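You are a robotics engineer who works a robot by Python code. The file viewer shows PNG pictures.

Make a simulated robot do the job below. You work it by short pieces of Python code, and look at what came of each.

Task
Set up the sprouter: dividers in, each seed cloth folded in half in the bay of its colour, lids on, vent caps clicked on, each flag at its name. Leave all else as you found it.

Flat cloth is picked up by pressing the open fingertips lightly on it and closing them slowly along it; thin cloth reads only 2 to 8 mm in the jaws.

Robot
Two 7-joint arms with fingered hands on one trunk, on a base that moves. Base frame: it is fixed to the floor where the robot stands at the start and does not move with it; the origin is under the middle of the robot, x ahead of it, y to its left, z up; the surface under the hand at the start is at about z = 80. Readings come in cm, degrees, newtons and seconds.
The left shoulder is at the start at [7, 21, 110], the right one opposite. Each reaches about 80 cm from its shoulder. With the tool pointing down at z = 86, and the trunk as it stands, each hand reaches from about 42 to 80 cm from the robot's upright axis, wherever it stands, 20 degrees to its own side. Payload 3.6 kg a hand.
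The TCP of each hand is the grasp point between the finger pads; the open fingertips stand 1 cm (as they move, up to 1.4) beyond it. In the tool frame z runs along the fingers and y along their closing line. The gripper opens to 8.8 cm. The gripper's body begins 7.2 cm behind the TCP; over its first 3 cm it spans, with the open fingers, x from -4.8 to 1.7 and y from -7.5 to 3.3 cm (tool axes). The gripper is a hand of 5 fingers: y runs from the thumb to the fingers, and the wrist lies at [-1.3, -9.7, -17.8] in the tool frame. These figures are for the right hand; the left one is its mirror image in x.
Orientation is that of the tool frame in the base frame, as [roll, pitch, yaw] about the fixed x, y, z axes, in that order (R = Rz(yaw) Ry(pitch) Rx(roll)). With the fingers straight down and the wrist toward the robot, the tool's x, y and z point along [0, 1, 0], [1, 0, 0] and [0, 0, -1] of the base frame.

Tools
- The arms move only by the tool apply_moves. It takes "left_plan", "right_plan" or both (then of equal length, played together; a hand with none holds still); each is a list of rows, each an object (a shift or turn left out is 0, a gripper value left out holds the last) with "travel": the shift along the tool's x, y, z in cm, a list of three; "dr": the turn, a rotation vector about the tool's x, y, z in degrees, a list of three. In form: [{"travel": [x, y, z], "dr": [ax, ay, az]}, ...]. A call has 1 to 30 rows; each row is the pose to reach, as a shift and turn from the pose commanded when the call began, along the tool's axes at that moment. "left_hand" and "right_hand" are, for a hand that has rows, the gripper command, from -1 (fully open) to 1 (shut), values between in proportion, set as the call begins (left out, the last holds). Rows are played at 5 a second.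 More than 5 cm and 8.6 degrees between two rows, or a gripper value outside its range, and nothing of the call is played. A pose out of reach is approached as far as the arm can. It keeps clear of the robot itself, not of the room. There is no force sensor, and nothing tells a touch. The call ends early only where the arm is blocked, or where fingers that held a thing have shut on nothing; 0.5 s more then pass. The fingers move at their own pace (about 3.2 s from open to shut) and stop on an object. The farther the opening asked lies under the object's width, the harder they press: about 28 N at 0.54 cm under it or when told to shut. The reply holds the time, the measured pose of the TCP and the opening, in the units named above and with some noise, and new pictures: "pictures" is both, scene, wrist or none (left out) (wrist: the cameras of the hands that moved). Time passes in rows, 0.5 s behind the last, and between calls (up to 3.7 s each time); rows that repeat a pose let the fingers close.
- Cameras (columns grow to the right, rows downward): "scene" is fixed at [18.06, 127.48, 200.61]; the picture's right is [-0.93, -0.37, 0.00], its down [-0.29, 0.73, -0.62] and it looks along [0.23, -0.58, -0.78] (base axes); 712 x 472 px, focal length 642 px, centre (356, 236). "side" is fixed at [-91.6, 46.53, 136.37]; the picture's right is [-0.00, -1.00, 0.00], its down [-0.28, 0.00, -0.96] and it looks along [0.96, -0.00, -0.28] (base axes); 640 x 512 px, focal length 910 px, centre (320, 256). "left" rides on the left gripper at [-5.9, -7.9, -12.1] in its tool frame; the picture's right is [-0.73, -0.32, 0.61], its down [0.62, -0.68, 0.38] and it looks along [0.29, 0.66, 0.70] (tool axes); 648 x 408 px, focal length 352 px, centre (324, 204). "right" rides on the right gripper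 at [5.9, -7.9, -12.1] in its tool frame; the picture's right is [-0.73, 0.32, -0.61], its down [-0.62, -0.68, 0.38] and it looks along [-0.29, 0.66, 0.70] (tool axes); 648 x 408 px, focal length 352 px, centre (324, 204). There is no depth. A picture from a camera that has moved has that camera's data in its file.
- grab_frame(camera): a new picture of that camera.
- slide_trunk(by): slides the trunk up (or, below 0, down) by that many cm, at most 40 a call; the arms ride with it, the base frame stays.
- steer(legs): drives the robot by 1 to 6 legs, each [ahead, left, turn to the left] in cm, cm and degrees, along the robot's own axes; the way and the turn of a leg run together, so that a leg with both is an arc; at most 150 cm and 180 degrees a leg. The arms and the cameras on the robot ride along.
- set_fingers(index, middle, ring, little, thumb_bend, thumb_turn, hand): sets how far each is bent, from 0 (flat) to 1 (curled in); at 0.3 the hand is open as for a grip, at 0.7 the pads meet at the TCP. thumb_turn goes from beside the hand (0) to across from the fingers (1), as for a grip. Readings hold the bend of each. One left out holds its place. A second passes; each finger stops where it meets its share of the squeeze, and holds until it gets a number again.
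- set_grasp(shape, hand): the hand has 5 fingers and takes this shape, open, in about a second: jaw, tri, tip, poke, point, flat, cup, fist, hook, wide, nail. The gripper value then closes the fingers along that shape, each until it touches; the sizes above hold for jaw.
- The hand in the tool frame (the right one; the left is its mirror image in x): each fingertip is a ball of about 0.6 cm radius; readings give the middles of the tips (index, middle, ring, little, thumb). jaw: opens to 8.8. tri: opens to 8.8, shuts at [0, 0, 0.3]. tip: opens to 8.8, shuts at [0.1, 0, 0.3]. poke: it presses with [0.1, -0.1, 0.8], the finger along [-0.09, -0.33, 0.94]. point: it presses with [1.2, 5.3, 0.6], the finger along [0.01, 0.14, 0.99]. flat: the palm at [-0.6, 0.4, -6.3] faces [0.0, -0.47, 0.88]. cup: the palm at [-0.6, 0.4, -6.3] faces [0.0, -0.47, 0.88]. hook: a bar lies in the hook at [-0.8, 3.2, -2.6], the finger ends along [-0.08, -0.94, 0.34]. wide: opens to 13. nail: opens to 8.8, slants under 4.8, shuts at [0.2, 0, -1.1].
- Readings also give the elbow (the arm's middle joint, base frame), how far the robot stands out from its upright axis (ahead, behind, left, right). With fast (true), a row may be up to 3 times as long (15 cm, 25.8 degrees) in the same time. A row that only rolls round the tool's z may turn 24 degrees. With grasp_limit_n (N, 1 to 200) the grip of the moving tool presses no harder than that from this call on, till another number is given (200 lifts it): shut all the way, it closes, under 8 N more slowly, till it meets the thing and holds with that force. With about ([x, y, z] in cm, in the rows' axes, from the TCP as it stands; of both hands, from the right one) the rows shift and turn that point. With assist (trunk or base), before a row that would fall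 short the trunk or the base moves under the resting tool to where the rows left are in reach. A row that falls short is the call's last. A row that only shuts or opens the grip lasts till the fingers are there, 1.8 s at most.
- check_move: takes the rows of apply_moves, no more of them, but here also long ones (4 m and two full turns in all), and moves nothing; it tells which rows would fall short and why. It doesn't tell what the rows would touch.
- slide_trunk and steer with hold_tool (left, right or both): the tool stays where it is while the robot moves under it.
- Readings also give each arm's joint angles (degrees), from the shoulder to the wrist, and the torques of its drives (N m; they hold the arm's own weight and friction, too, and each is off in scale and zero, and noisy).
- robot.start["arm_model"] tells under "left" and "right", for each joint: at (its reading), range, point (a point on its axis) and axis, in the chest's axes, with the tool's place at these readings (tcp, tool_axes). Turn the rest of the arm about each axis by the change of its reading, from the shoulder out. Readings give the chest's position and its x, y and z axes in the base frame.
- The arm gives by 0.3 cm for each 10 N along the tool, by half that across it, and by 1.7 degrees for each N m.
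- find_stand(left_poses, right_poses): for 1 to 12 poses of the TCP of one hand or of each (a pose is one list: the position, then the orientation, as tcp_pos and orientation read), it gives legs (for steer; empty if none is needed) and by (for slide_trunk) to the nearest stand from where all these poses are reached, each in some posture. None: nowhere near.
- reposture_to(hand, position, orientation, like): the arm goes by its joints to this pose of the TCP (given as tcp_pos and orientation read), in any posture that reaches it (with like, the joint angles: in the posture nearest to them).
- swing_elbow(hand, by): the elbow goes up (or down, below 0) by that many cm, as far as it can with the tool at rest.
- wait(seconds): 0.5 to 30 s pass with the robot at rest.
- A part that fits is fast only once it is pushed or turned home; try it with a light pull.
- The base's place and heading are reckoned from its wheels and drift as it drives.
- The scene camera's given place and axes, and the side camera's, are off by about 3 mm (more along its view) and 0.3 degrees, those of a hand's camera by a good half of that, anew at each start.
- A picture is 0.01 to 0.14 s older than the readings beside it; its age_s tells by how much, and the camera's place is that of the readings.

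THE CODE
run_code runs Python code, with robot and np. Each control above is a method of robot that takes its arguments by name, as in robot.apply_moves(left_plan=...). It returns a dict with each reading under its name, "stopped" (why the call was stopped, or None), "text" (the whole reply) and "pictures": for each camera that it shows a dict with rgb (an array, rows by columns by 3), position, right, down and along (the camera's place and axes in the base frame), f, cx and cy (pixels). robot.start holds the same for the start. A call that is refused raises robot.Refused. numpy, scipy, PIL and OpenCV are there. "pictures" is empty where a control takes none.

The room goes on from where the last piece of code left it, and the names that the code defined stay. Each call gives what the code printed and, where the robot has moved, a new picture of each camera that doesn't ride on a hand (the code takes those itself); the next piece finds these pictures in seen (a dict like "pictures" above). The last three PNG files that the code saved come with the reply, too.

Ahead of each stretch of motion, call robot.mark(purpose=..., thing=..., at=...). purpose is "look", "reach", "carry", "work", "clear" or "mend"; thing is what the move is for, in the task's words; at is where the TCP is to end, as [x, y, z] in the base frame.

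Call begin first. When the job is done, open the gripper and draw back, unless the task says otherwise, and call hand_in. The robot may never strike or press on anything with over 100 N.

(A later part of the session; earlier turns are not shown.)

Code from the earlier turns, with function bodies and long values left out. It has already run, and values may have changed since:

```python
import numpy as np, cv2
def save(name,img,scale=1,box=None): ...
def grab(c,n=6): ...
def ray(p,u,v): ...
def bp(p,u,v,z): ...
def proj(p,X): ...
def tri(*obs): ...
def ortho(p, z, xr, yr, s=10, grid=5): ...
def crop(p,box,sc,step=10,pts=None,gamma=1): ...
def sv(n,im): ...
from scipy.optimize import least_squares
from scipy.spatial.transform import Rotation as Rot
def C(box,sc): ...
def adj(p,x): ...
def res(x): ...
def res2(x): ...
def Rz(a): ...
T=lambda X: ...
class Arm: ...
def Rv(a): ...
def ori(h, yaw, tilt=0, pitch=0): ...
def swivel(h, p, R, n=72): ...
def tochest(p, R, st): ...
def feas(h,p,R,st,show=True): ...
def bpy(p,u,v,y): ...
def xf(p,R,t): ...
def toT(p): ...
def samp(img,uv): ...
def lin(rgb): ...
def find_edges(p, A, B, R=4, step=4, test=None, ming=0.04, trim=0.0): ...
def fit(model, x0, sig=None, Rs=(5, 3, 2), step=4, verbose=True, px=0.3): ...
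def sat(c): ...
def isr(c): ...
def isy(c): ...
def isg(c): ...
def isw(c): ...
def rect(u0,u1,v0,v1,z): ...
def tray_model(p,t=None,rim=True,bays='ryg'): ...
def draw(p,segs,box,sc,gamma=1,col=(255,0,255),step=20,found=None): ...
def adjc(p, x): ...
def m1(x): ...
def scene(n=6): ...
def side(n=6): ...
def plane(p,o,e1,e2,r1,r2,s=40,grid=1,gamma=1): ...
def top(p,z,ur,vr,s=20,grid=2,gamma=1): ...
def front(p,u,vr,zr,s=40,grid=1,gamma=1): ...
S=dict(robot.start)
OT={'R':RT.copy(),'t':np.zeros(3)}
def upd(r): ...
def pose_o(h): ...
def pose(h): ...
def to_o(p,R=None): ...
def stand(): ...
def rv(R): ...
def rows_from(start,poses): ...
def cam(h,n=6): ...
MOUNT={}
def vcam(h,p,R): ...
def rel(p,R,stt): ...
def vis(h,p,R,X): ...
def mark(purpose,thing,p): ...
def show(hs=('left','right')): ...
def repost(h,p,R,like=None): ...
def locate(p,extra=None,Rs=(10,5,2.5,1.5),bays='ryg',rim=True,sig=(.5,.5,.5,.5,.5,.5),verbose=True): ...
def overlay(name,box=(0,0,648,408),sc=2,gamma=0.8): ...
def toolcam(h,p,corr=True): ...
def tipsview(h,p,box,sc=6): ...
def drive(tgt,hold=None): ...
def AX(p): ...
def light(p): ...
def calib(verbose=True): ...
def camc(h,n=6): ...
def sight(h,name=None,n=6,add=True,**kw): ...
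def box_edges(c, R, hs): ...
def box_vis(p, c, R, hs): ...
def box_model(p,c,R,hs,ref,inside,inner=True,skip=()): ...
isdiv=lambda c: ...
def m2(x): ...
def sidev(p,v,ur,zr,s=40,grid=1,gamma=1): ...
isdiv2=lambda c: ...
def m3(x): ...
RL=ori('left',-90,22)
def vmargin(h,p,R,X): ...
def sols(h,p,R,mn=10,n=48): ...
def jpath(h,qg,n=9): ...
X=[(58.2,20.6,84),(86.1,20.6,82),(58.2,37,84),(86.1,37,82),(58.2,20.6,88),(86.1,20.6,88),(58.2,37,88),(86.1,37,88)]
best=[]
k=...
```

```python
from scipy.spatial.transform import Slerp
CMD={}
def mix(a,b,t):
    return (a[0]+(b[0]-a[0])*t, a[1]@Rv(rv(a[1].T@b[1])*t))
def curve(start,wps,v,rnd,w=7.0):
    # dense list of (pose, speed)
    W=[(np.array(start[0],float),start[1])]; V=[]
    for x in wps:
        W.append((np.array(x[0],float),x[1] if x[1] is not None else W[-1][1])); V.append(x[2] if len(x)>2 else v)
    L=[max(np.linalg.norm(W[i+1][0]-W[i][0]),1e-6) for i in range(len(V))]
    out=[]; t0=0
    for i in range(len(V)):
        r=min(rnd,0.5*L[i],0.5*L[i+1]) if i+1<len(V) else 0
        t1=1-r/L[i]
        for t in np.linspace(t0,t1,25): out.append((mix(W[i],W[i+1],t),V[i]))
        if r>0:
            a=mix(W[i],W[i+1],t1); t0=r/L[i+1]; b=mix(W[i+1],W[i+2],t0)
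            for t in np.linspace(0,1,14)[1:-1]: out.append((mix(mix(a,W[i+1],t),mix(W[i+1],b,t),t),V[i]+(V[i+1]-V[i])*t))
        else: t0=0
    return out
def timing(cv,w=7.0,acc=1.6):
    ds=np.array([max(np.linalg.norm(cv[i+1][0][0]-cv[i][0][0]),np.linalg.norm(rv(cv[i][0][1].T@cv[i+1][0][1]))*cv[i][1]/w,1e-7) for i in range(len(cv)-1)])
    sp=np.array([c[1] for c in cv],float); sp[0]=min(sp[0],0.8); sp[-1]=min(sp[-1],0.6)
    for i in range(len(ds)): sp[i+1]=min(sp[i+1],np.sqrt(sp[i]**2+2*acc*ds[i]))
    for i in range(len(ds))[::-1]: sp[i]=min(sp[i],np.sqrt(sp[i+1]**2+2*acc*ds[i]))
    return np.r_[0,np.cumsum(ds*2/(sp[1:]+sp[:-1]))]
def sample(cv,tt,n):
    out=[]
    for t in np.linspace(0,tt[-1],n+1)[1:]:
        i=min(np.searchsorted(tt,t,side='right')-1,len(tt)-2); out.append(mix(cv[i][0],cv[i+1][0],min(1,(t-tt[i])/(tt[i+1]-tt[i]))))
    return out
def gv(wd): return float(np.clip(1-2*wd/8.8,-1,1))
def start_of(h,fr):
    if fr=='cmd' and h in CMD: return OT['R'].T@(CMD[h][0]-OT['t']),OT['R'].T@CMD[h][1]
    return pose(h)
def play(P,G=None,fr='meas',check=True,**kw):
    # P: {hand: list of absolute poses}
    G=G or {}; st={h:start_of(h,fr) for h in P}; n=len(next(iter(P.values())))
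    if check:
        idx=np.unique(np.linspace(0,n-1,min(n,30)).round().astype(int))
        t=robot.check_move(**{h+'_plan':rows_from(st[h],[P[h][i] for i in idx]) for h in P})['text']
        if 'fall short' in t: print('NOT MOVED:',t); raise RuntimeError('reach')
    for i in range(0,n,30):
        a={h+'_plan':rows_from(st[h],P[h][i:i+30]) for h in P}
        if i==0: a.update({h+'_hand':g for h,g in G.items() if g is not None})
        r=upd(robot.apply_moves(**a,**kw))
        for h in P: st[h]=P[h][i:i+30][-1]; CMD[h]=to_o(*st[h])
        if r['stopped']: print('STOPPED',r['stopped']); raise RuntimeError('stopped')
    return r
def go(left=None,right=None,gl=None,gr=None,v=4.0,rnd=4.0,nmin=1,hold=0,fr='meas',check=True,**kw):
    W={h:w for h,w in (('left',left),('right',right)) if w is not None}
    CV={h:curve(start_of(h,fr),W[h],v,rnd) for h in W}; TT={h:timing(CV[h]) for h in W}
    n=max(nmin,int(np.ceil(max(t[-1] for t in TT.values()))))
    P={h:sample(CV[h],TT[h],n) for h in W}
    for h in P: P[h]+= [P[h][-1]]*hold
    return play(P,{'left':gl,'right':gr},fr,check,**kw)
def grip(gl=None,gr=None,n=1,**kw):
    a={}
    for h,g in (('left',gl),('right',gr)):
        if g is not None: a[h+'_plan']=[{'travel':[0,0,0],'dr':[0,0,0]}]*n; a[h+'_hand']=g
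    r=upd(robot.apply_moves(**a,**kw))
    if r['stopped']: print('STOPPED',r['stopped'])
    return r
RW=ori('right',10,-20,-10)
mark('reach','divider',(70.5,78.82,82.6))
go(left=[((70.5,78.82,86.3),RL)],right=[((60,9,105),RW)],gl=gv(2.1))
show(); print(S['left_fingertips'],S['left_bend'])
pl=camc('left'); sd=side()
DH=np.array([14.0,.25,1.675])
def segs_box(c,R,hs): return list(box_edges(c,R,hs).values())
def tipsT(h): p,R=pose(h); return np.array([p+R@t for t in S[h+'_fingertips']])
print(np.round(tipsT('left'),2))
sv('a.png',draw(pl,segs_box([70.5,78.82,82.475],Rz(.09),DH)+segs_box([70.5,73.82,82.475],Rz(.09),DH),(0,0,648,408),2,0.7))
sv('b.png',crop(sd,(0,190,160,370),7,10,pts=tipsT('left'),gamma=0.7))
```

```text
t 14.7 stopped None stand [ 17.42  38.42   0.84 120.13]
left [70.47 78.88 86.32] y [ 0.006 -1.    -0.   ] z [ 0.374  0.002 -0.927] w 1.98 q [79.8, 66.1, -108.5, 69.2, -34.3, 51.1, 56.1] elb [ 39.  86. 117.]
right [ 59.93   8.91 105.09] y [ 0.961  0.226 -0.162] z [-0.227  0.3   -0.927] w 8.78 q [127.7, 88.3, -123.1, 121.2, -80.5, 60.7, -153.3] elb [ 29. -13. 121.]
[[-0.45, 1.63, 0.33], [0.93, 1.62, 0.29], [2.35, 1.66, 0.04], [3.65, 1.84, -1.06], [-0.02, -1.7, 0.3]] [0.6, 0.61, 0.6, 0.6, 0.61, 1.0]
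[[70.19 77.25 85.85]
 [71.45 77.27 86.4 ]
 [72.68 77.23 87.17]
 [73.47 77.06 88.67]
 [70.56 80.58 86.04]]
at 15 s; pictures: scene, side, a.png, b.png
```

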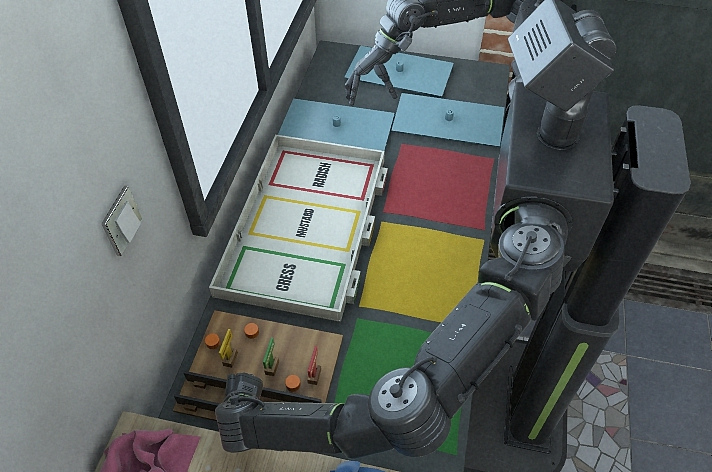

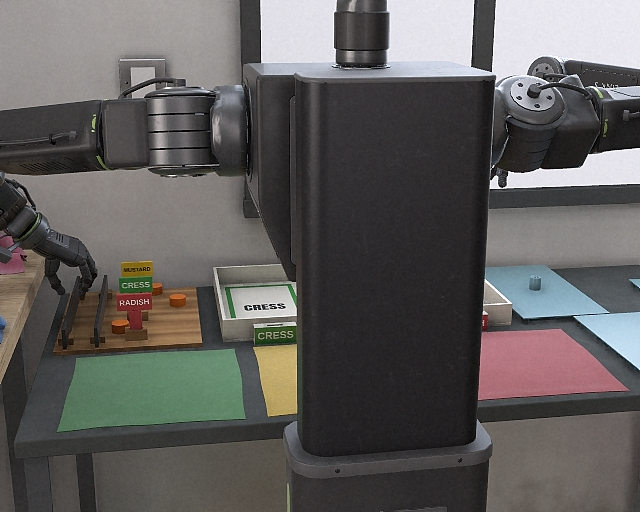

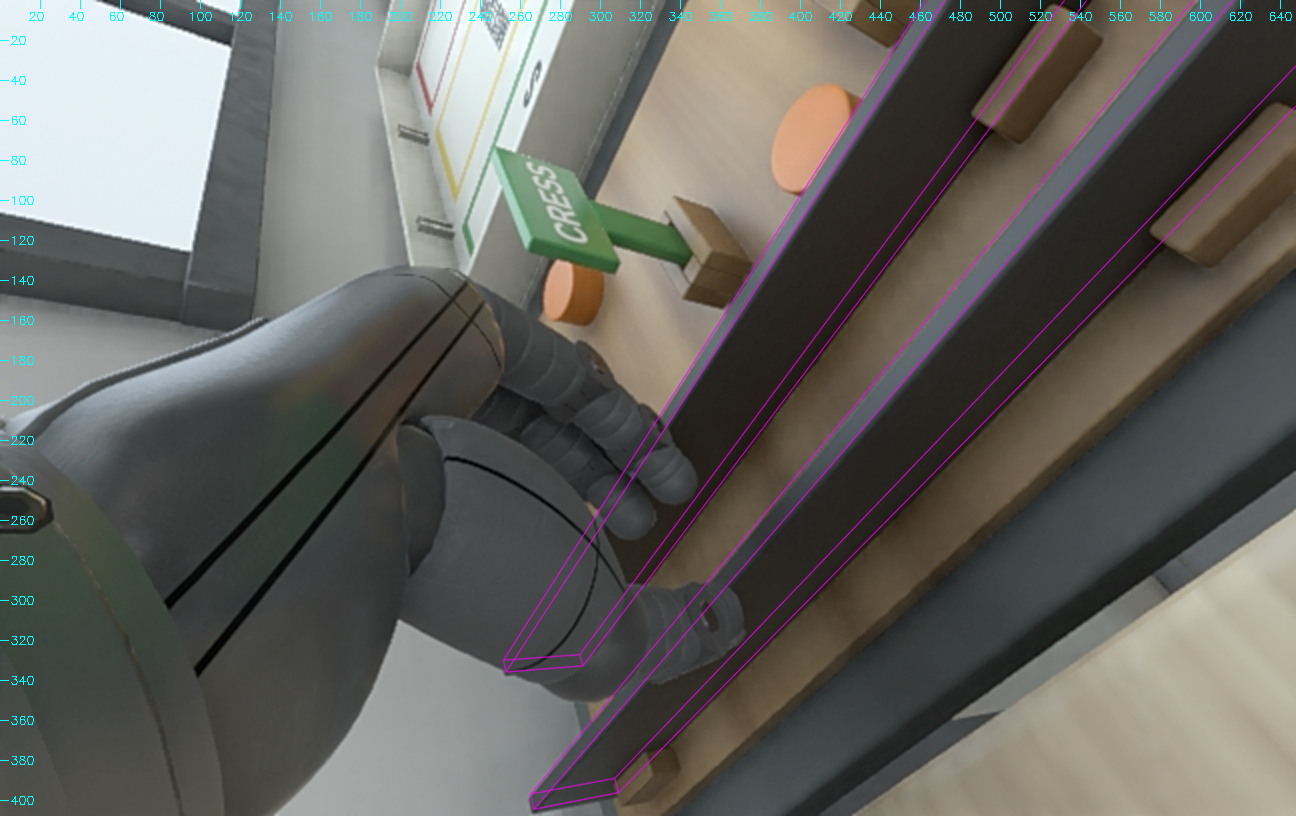

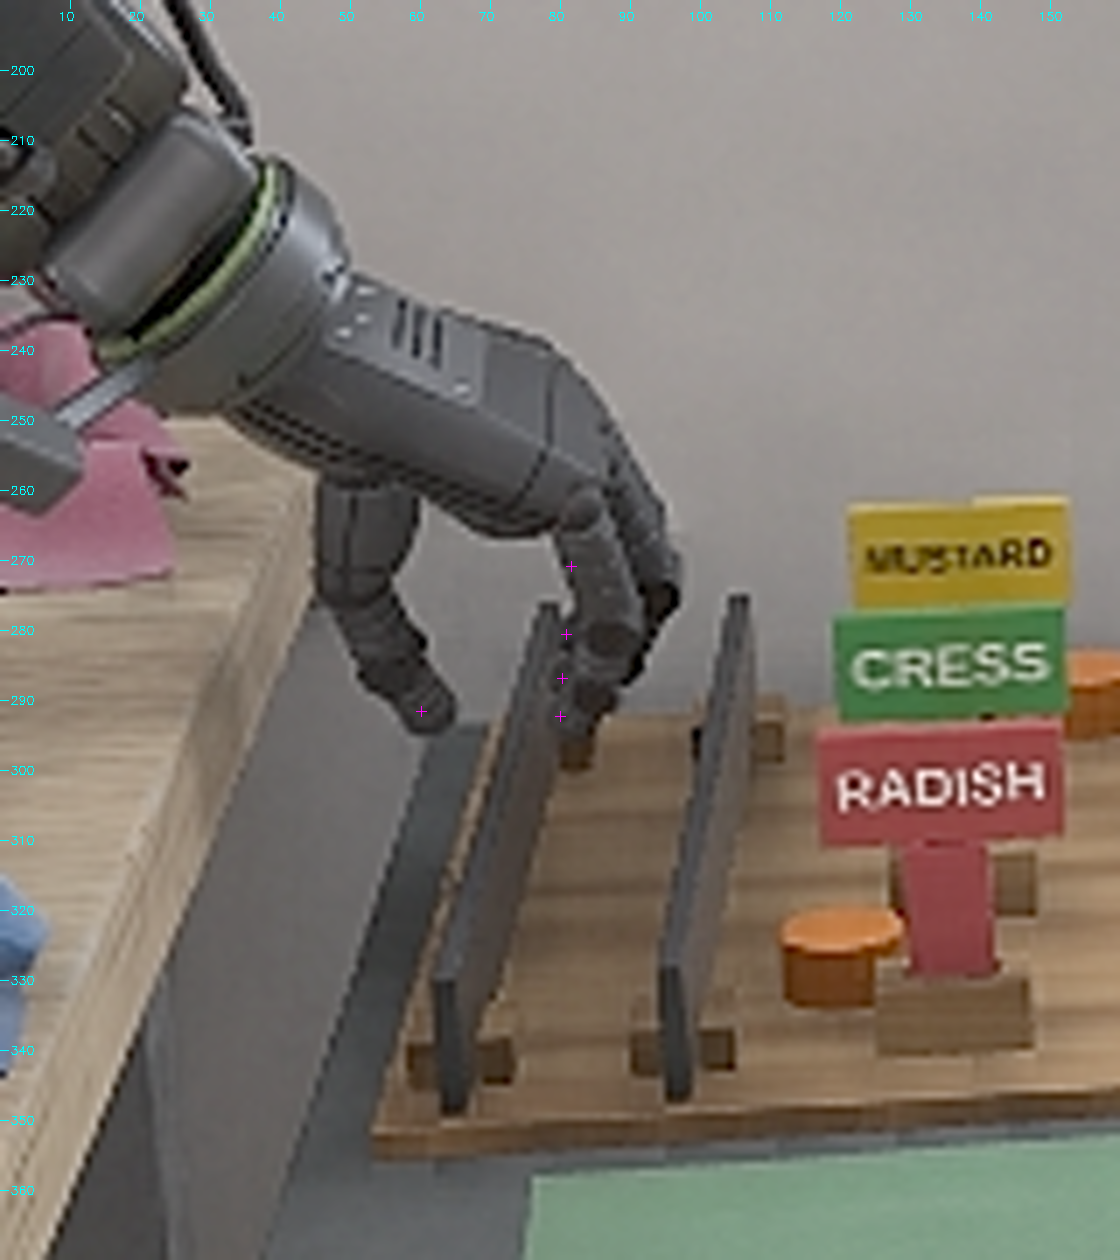

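```python
qR=sight('right','c.png',sig=(.3,)*6); calib()
go(left=[((70.5,78.8,82.7),RL)],v=1.5)
grip(gl=1.0); show(['left']); print(S['left_fingertips'],S['left_bend'])
pl=camc('left'); sd=side()
GP=pose('left')
sv('a.png',draw(pl,segs_box([70.5,78.82,82.475],Rz(.09),DH)+segs_box([70.5,73.82,82.475],Rz(.09),DH),(0,0,648,408),2,0.7))
sv('b.png',crop(sd,(0,210,160,370),7,10,pts=tipsT('left'),gamma=0.7))
```

```text
n 977 med px 0.09 x [-0.199 -0.086 -0.046 -0.011  0.066  0.009] sd [0.013 0.018 0.01  0.021 0.016 0.012]
mc [-0.06 -0.09 -0.11  0.05  0.07 -0.16 -0.08 -0.04  0.36 -0.01  0.1  -0.26] z,tilt [-0.07 -0.01 -0.01] stands [[0.26, -0.14, 0.06], [0.48, 0.4, 0.18]]
res [[0.03, -0.04, 0.05, 0.04, 0.0, -0.02], [-0.07, 0.01, 0.04, -0.13, -0.0, -0.07], [0.03, 0.07, -0.07, 0.04, 0.07, -0.01], [0.02, -0.11, -0.03, -0.01, 0.04, -0.02]]
t 17.4 stopped None stand [ 17.36  38.56   0.77 120.17]
left [70.53 78.91 82.64] y [-0.007 -1.    -0.002] z [ 0.374 -0.001 -0.927] w 0.0 q [73.5, 62.4, -106.8, 63.5, -30.7, 50.5, 50.2] elb [ 40.  85. 115.]
[[-0.46, 0.42, 0.36], [0.83, 0.52, 0.24], [2.27, 0.4, 0.11], [3.66, 0.21, -0.94], [-0.06, -0.82, 0.33]] [0.71, 0.71, 0.7, 0.71, 0.69, 1.0]
at 17 s; pictures: scene, side, c.png, a.png, b.png
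```

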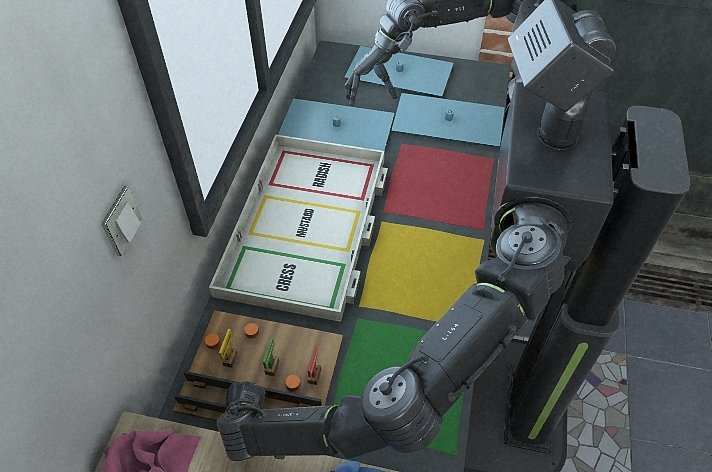

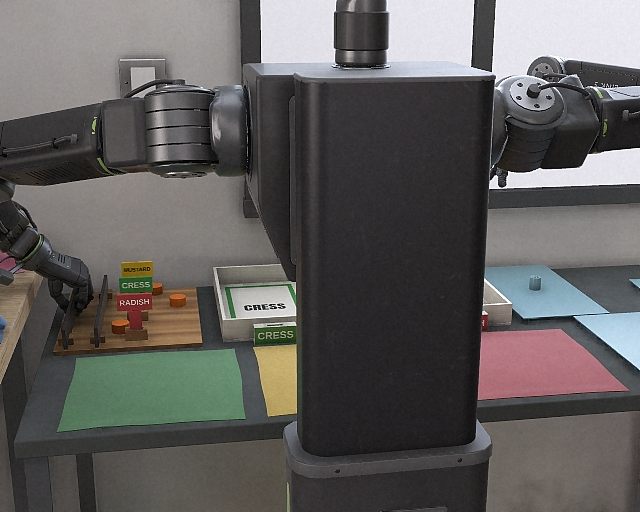

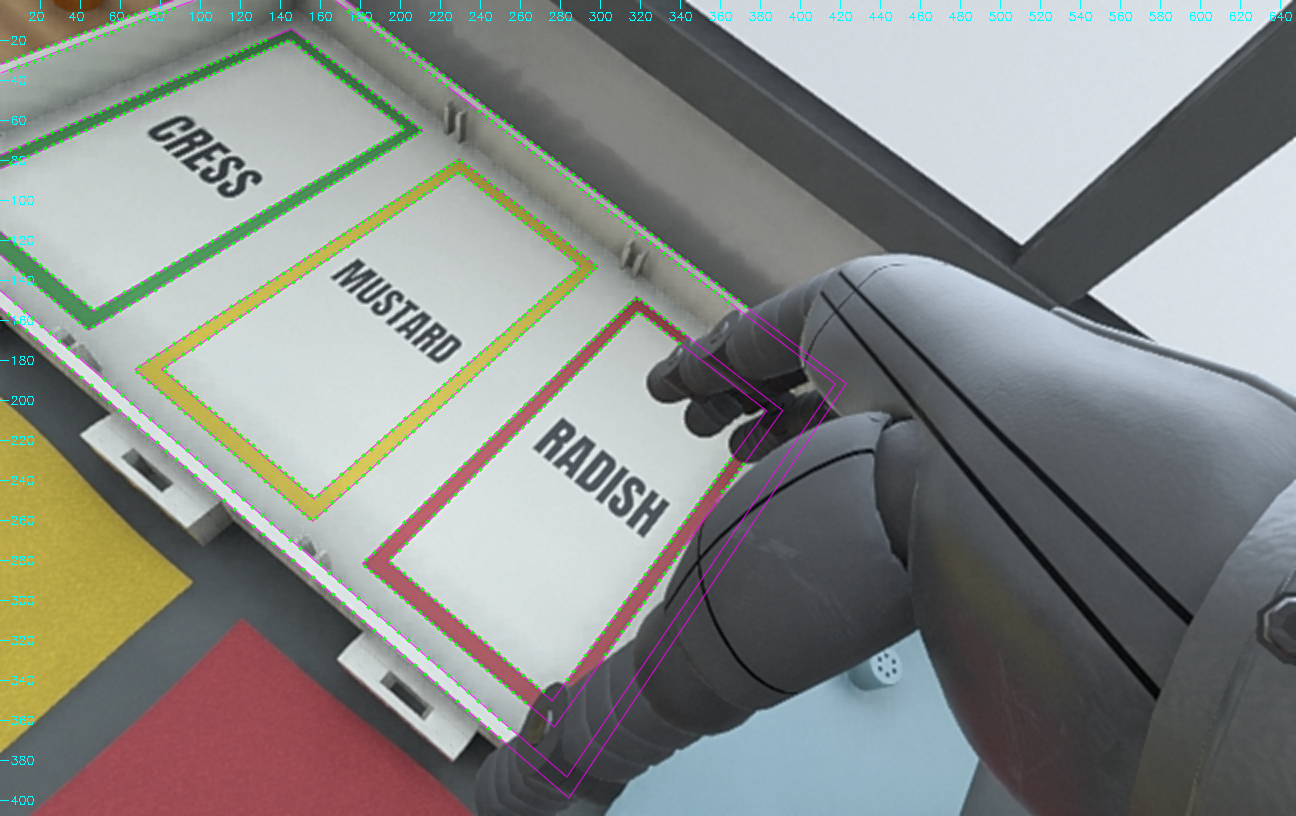

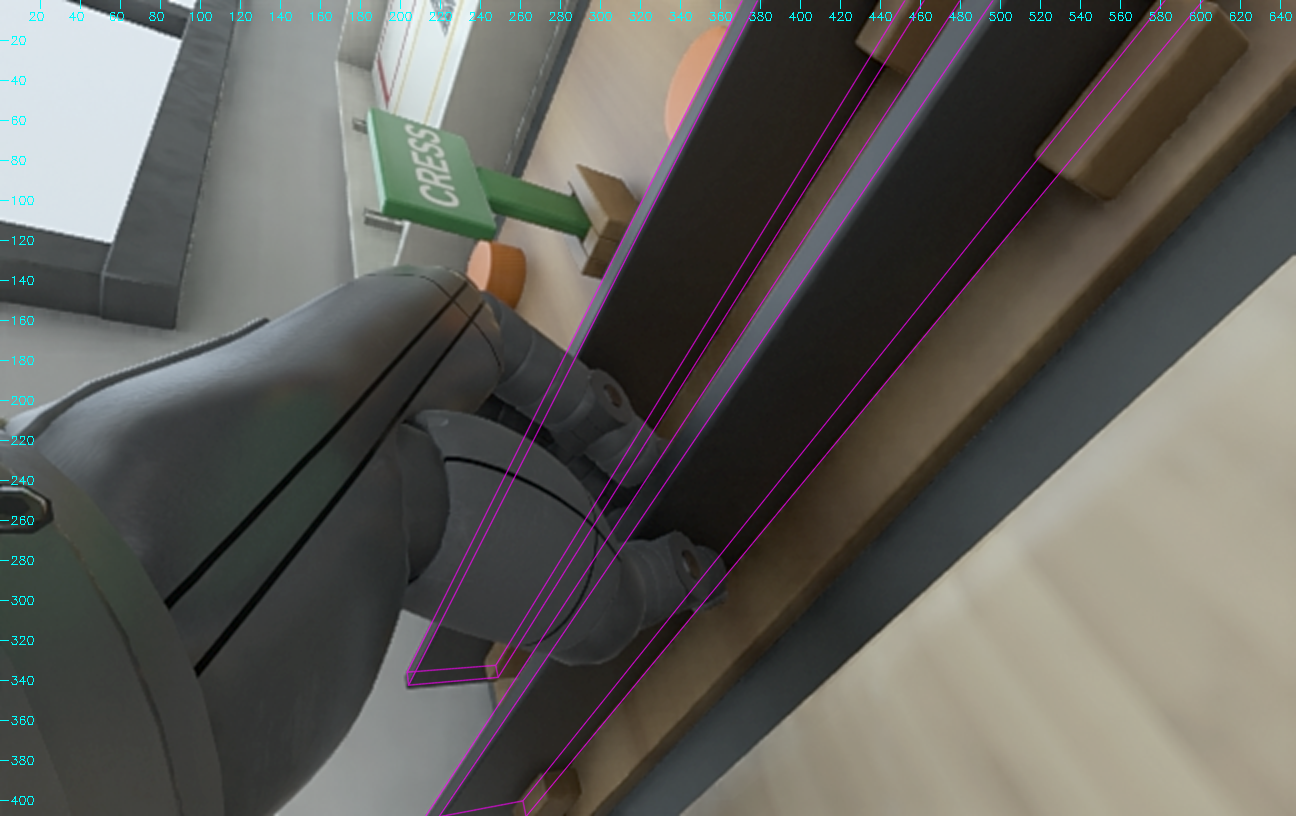

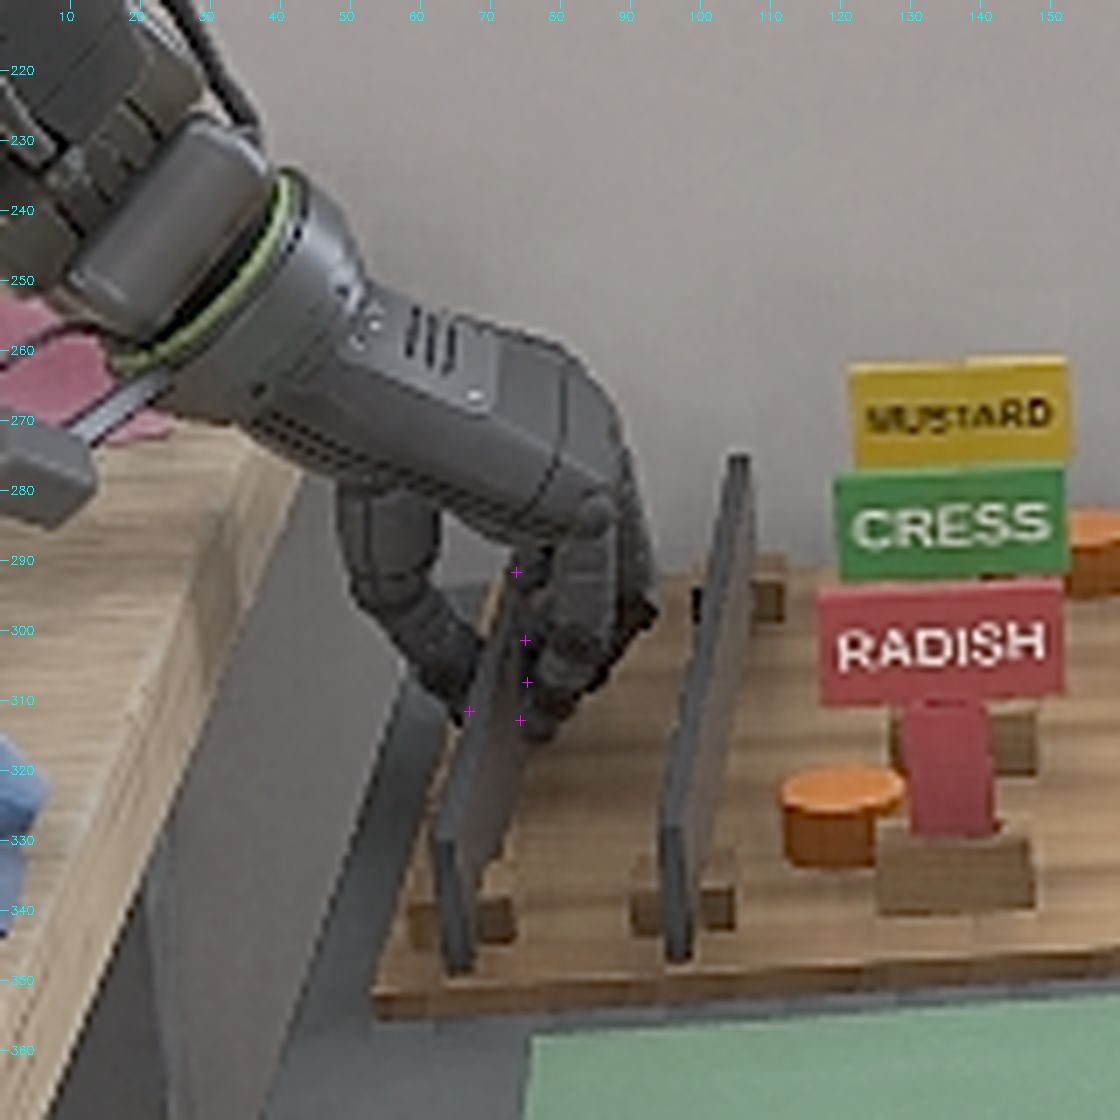

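```python
mark('carry','divider',(72.15,20.63,82.5))
go(left=[((70.5,78.8,85),RL,1.2),((70.5,78.8,92.5),RL,3)],fr='cmd',rnd=1)
show(['left']); print(S['left_fingertips'],S['left_bend'])
pl=camc('left'); sd=side(); sc=scene()
def inhand(p,R,c,Rc): return R.T@(np.array(c)-p),R.T@Rc
def world(p,R,ih): return p+R@ih[0],R@ih[1]
IH=inhand(*GP,[70.5,78.85,82.475],Rz(.09))
sg=segs_box(*world(*pose('left'),IH),DH)
sv('a.png',draw(pl,sg,(0,0,648,408),2,0.7))
sv('b.png',draw(sd,sg,(0,150,160,310),7,0.7))
sv('c.png',draw(sc,sg,(140,360,340,472),7,0.7))
```

```text
t 19.0 stopped None stand [ 17.36  38.55   0.77 120.16]
left [70.51 78.84 92.43] y [-0.004 -1.    -0.   ] z [ 0.374 -0.001 -0.927] w 0.0 q [87.6, 70.2, -107.2, 75.0, -41.0, 56.0, 65.2] elb [ 37.  87. 119.]
[[-0.48, 0.72, 0.45], [0.94, 0.42, 0.16], [2.29, 0.15, 0.02], [3.66, 0.21, -0.94], [-0.29, -0.6, 0.19]] [0.67, 0.71, 0.72, 0.71, 0.69, 1.0]
at 19 s; pictures: scene, side, a.png, b.png, c.png
```

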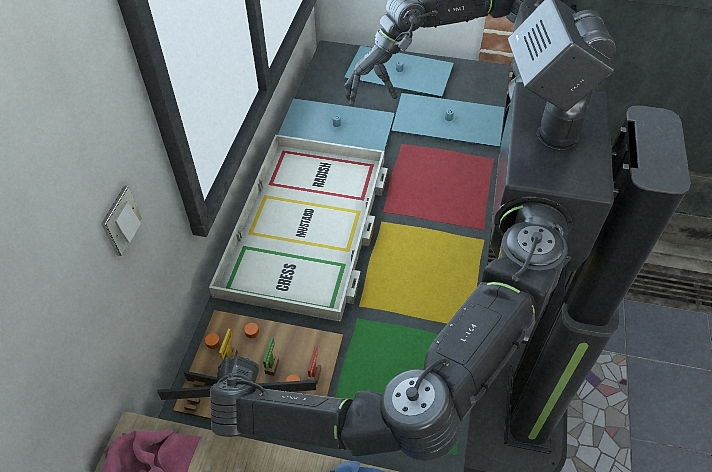

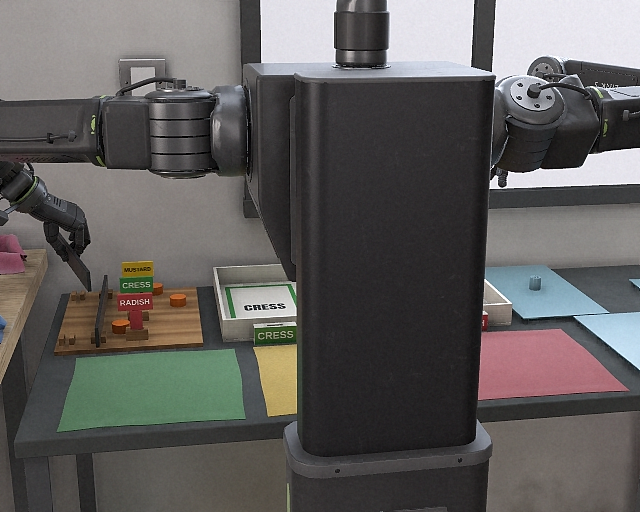

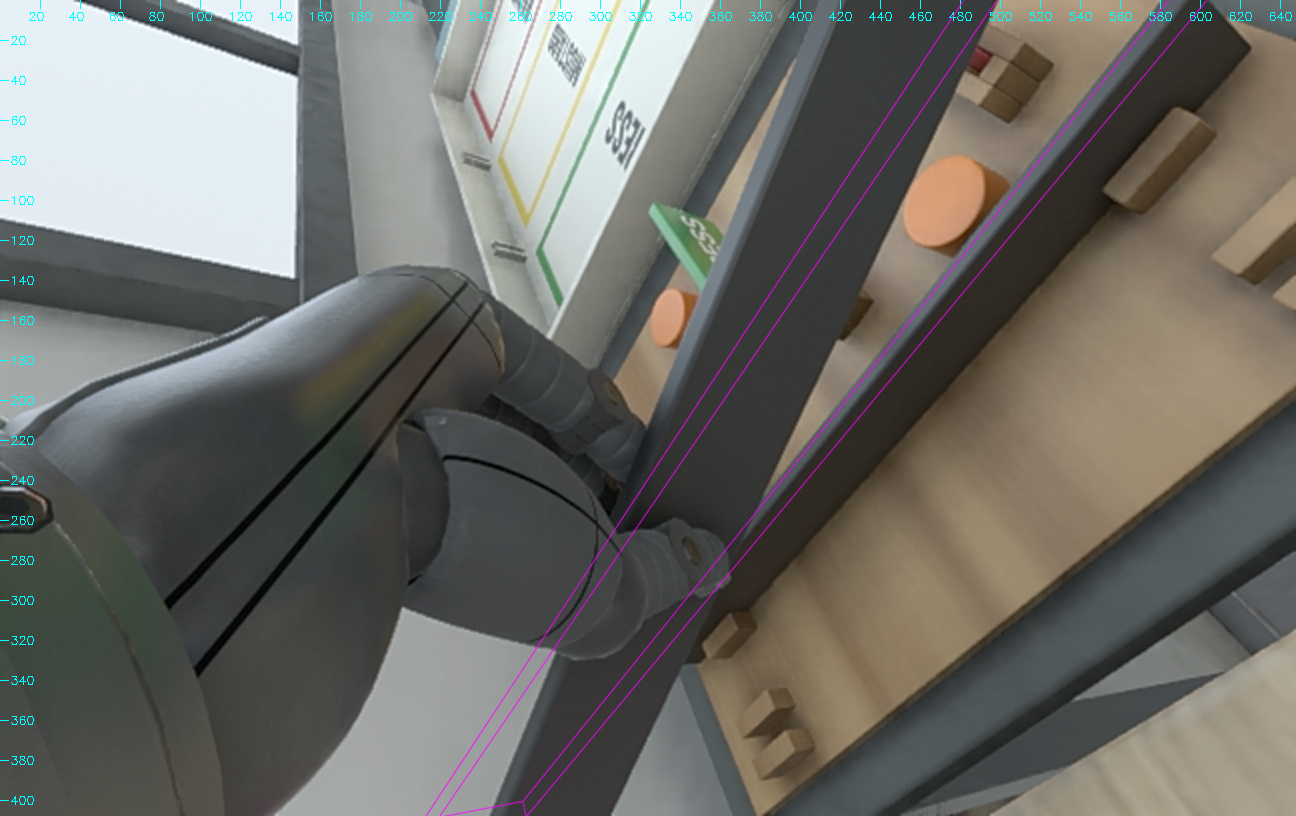

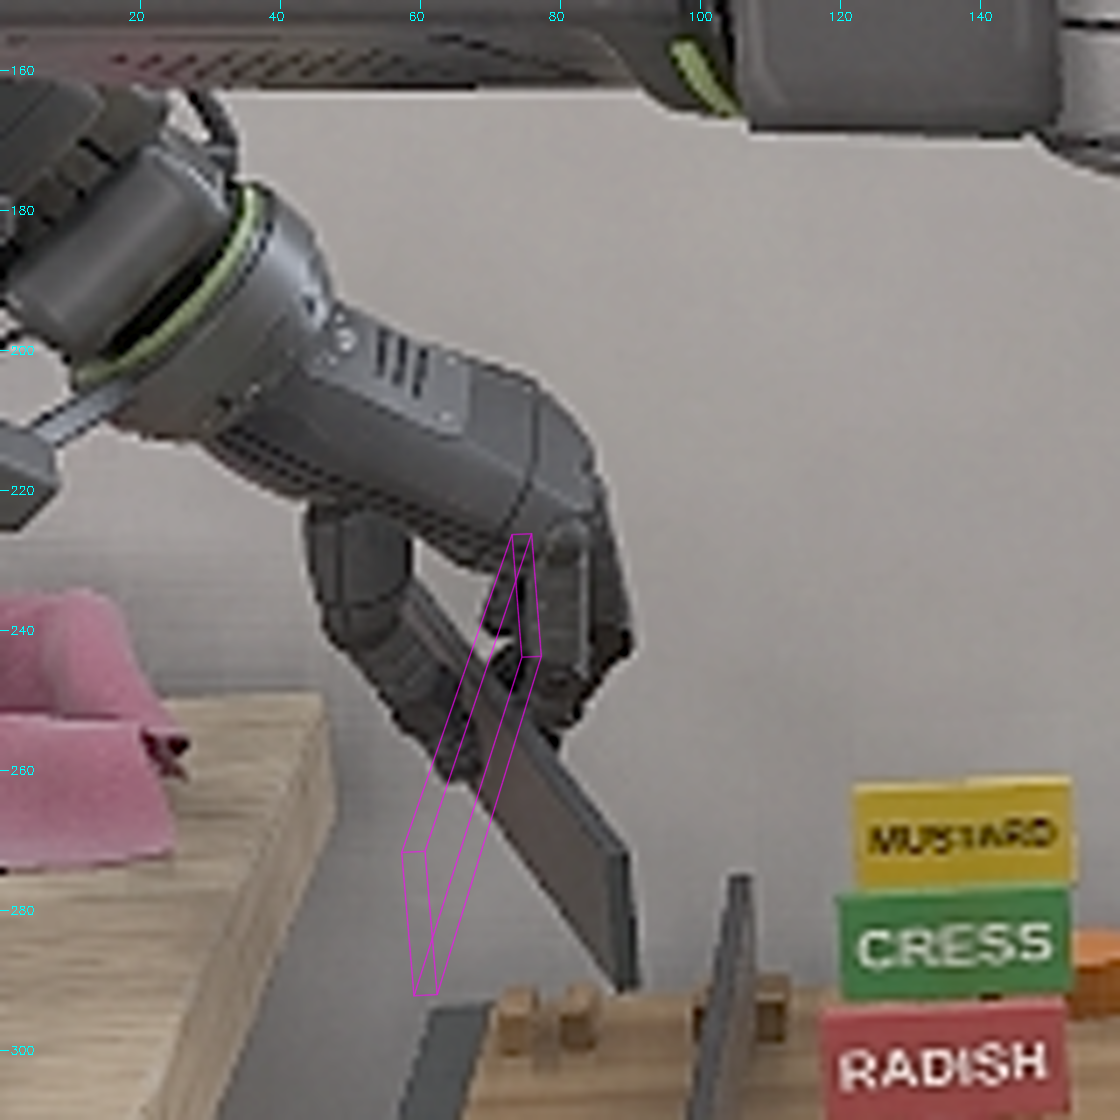

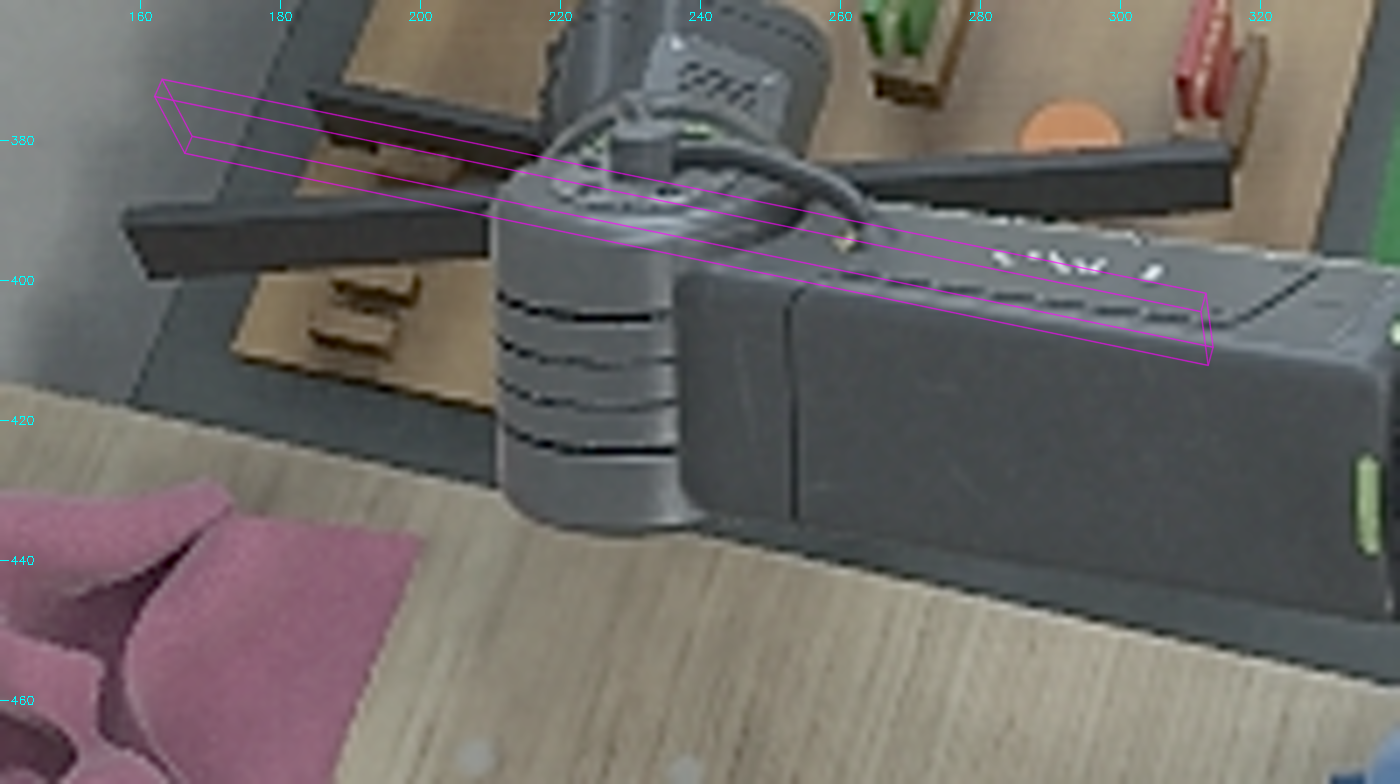

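```python
def occl(p,h):
    return p
def corner(c,R,hs,s): return np.array(c)+R@(np.array(s)*hs)
cb=C((0,150),7); cc=C((140,360),7)
obs=[(sd,(-1,1,1),cb(608,853)),(sd,(-1,-1,1),cb(630,852)),(sd,(-1,1,-1),cb(616,991)),(sd,(-1,-1,-1),cb(639,989)),
     (sc,(1,1,1),cc(121,217)),(sc,(1,1,-1),cc(150,279)),(sc,(-1,1,-1),cc(1231,204)),(sc,(-1,-1,1),cc(1226,140))]
s=least_squares(lambda x:np.concatenate([proj(p,corner(x[:3],Rv(x[3:]),DH,sg))-uv for p,sg,uv in obs]),[70.5,78.8,92.3,0,0,13]); print(np.round(s.x,2),np.round(s.fun,1))
def divfit(cams_,c0,Rd0,Rs=(6,3,2),sig=(.3,.3,.3,3,1,1),masks={},verbose=True):
    ins=lambda c: c.mean()<0.45 and c[0]<1.22*c[2]+0.01
    def m(x):
        M=[]
        for p in cams_:
            for e in box_model(p,c0+x[:3],Rv(x[3:])@Rd0,DH,(c0,Rd0),ins):
                both=e[3].__code__.co_code==both_code
                M.append((e[0],e[1],e[2],(lambda l,r:ins(l) and ins(r)) if both else (lambda l,r:ins(l))))
        return M
    x=fit(m,np.zeros(6),sig,Rs,step=3,verbose=verbose); return c0+x[:3],Rv(x[3:])@Rd0
both_code=[e for e in box_model(pl,s.x[:3],Rv(s.x[3:]),DH,(s.x[:3],Rv(s.x[3:])),isdiv)]
codes={e[3].__code__.co_firstlineno:e[3].__code__.co_code for e in both_code}; both_code=codes[min(codes)]
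c1,R1=divfit([pl,sc,sd],s.x[:3],Rv(s.x[3:]),Rs=(6,3,1.5),sig=(.15,.15,.15,2,.5,.5))
print(np.round(c1,2),np.round(Rot.from_matrix(R1).as_euler('xyz',degrees=True),2))
IH=inhand(*pose('left'),c1,R1)
def showfit(name,p,box,sc_,gamma=0.7):
    M,F=fit.last; f=[f[1] for m,f in zip(M,F) if m[0] is p]
    sv(name,draw(p,[(m[1],m[2]) for m in M if m[0] is p],box,sc_,gamma,found=np.vstack(f) if f else None))
showfit('a.png',pl,(200,0,560,408),3); showfit('b.png',sc,(140,360,340,430),7)
pl0=pl
print(np.abs(camc('left')['rgb'].astype(int)-pl['rgb']).mean())
```

```text
[70.47 78.39 92.31  0.17 -1.61 16.75] [ 0.  -0.2  0.1 -0.5  0.3  0.2  0.2  0.1  0.1  0.5 -0.1 -0.5 -0.1  1.1  0.1 -0.3]
n 306 med px 0.20 x [-0.023  0.054 -0.1    0.311  0.075  0.201] sd [0.026 0.011 0.01  0.101 0.062 0.057]
[70.45 78.44 92.21] [ 0.25 -1.63 16.95]
3.9387380981199063
at 19 s; pictures: a.png, b.png
```

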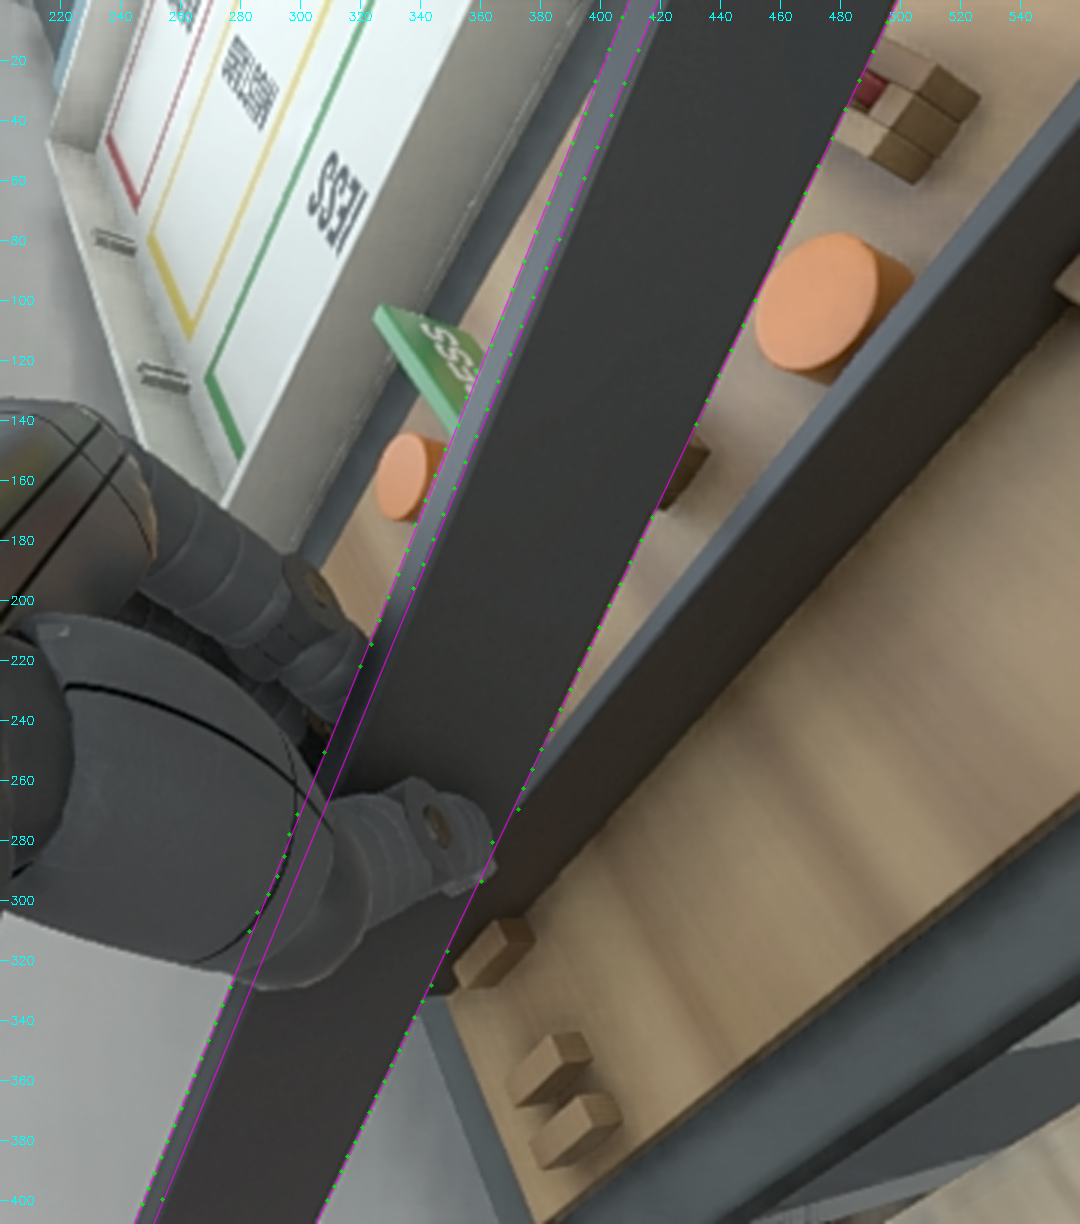

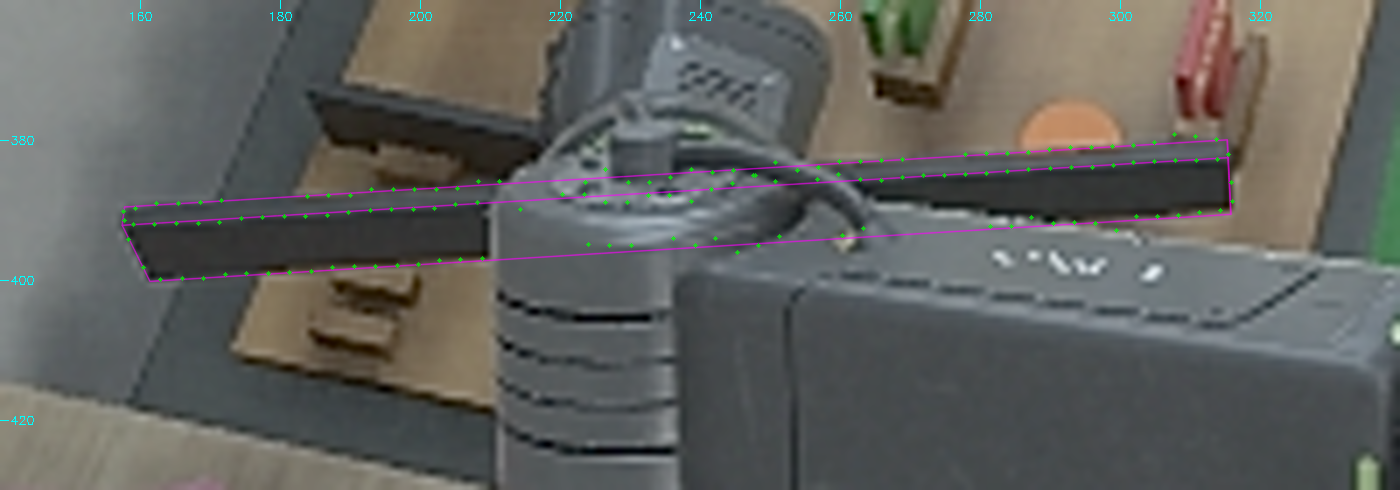

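```python
pl=camc('left'); sd=side(); sc=scene()
c2,R2=divfit([pl,sc,sd],c1,R1,Rs=(6,3,1.5),sig=(.15,.15,.15,2,.5,.5))
print(np.round(c2,2),np.round(Rot.from_matrix(R2).as_euler('xyz',degrees=True),2))
showfit('a.png',pl,(200,0,560,408),3); showfit('b.png',sd,(0,200,160,310),7)
r=robot.grab_frame(camera='left'); print(r['text'])
print(np.abs(camc('left')['rgb'].astype(int)-pl['rgb']).mean())
sv('c.png',np.clip(128+3*(pl['rgb'].astype(int)-pl0['rgb']),0,255).astype(np.uint8))
```

```text
n 313 med px 0.21 x [ 0.004  0.    -0.001  0.029  0.008  0.003] sd [0.027 0.011 0.01  0.1   0.062 0.056]
[70.46 78.44 92.21] [ 0.28 -1.63 16.95]
taken
2.6450377733397885
at 19 s; pictures: a.png, b.png, c.png
```

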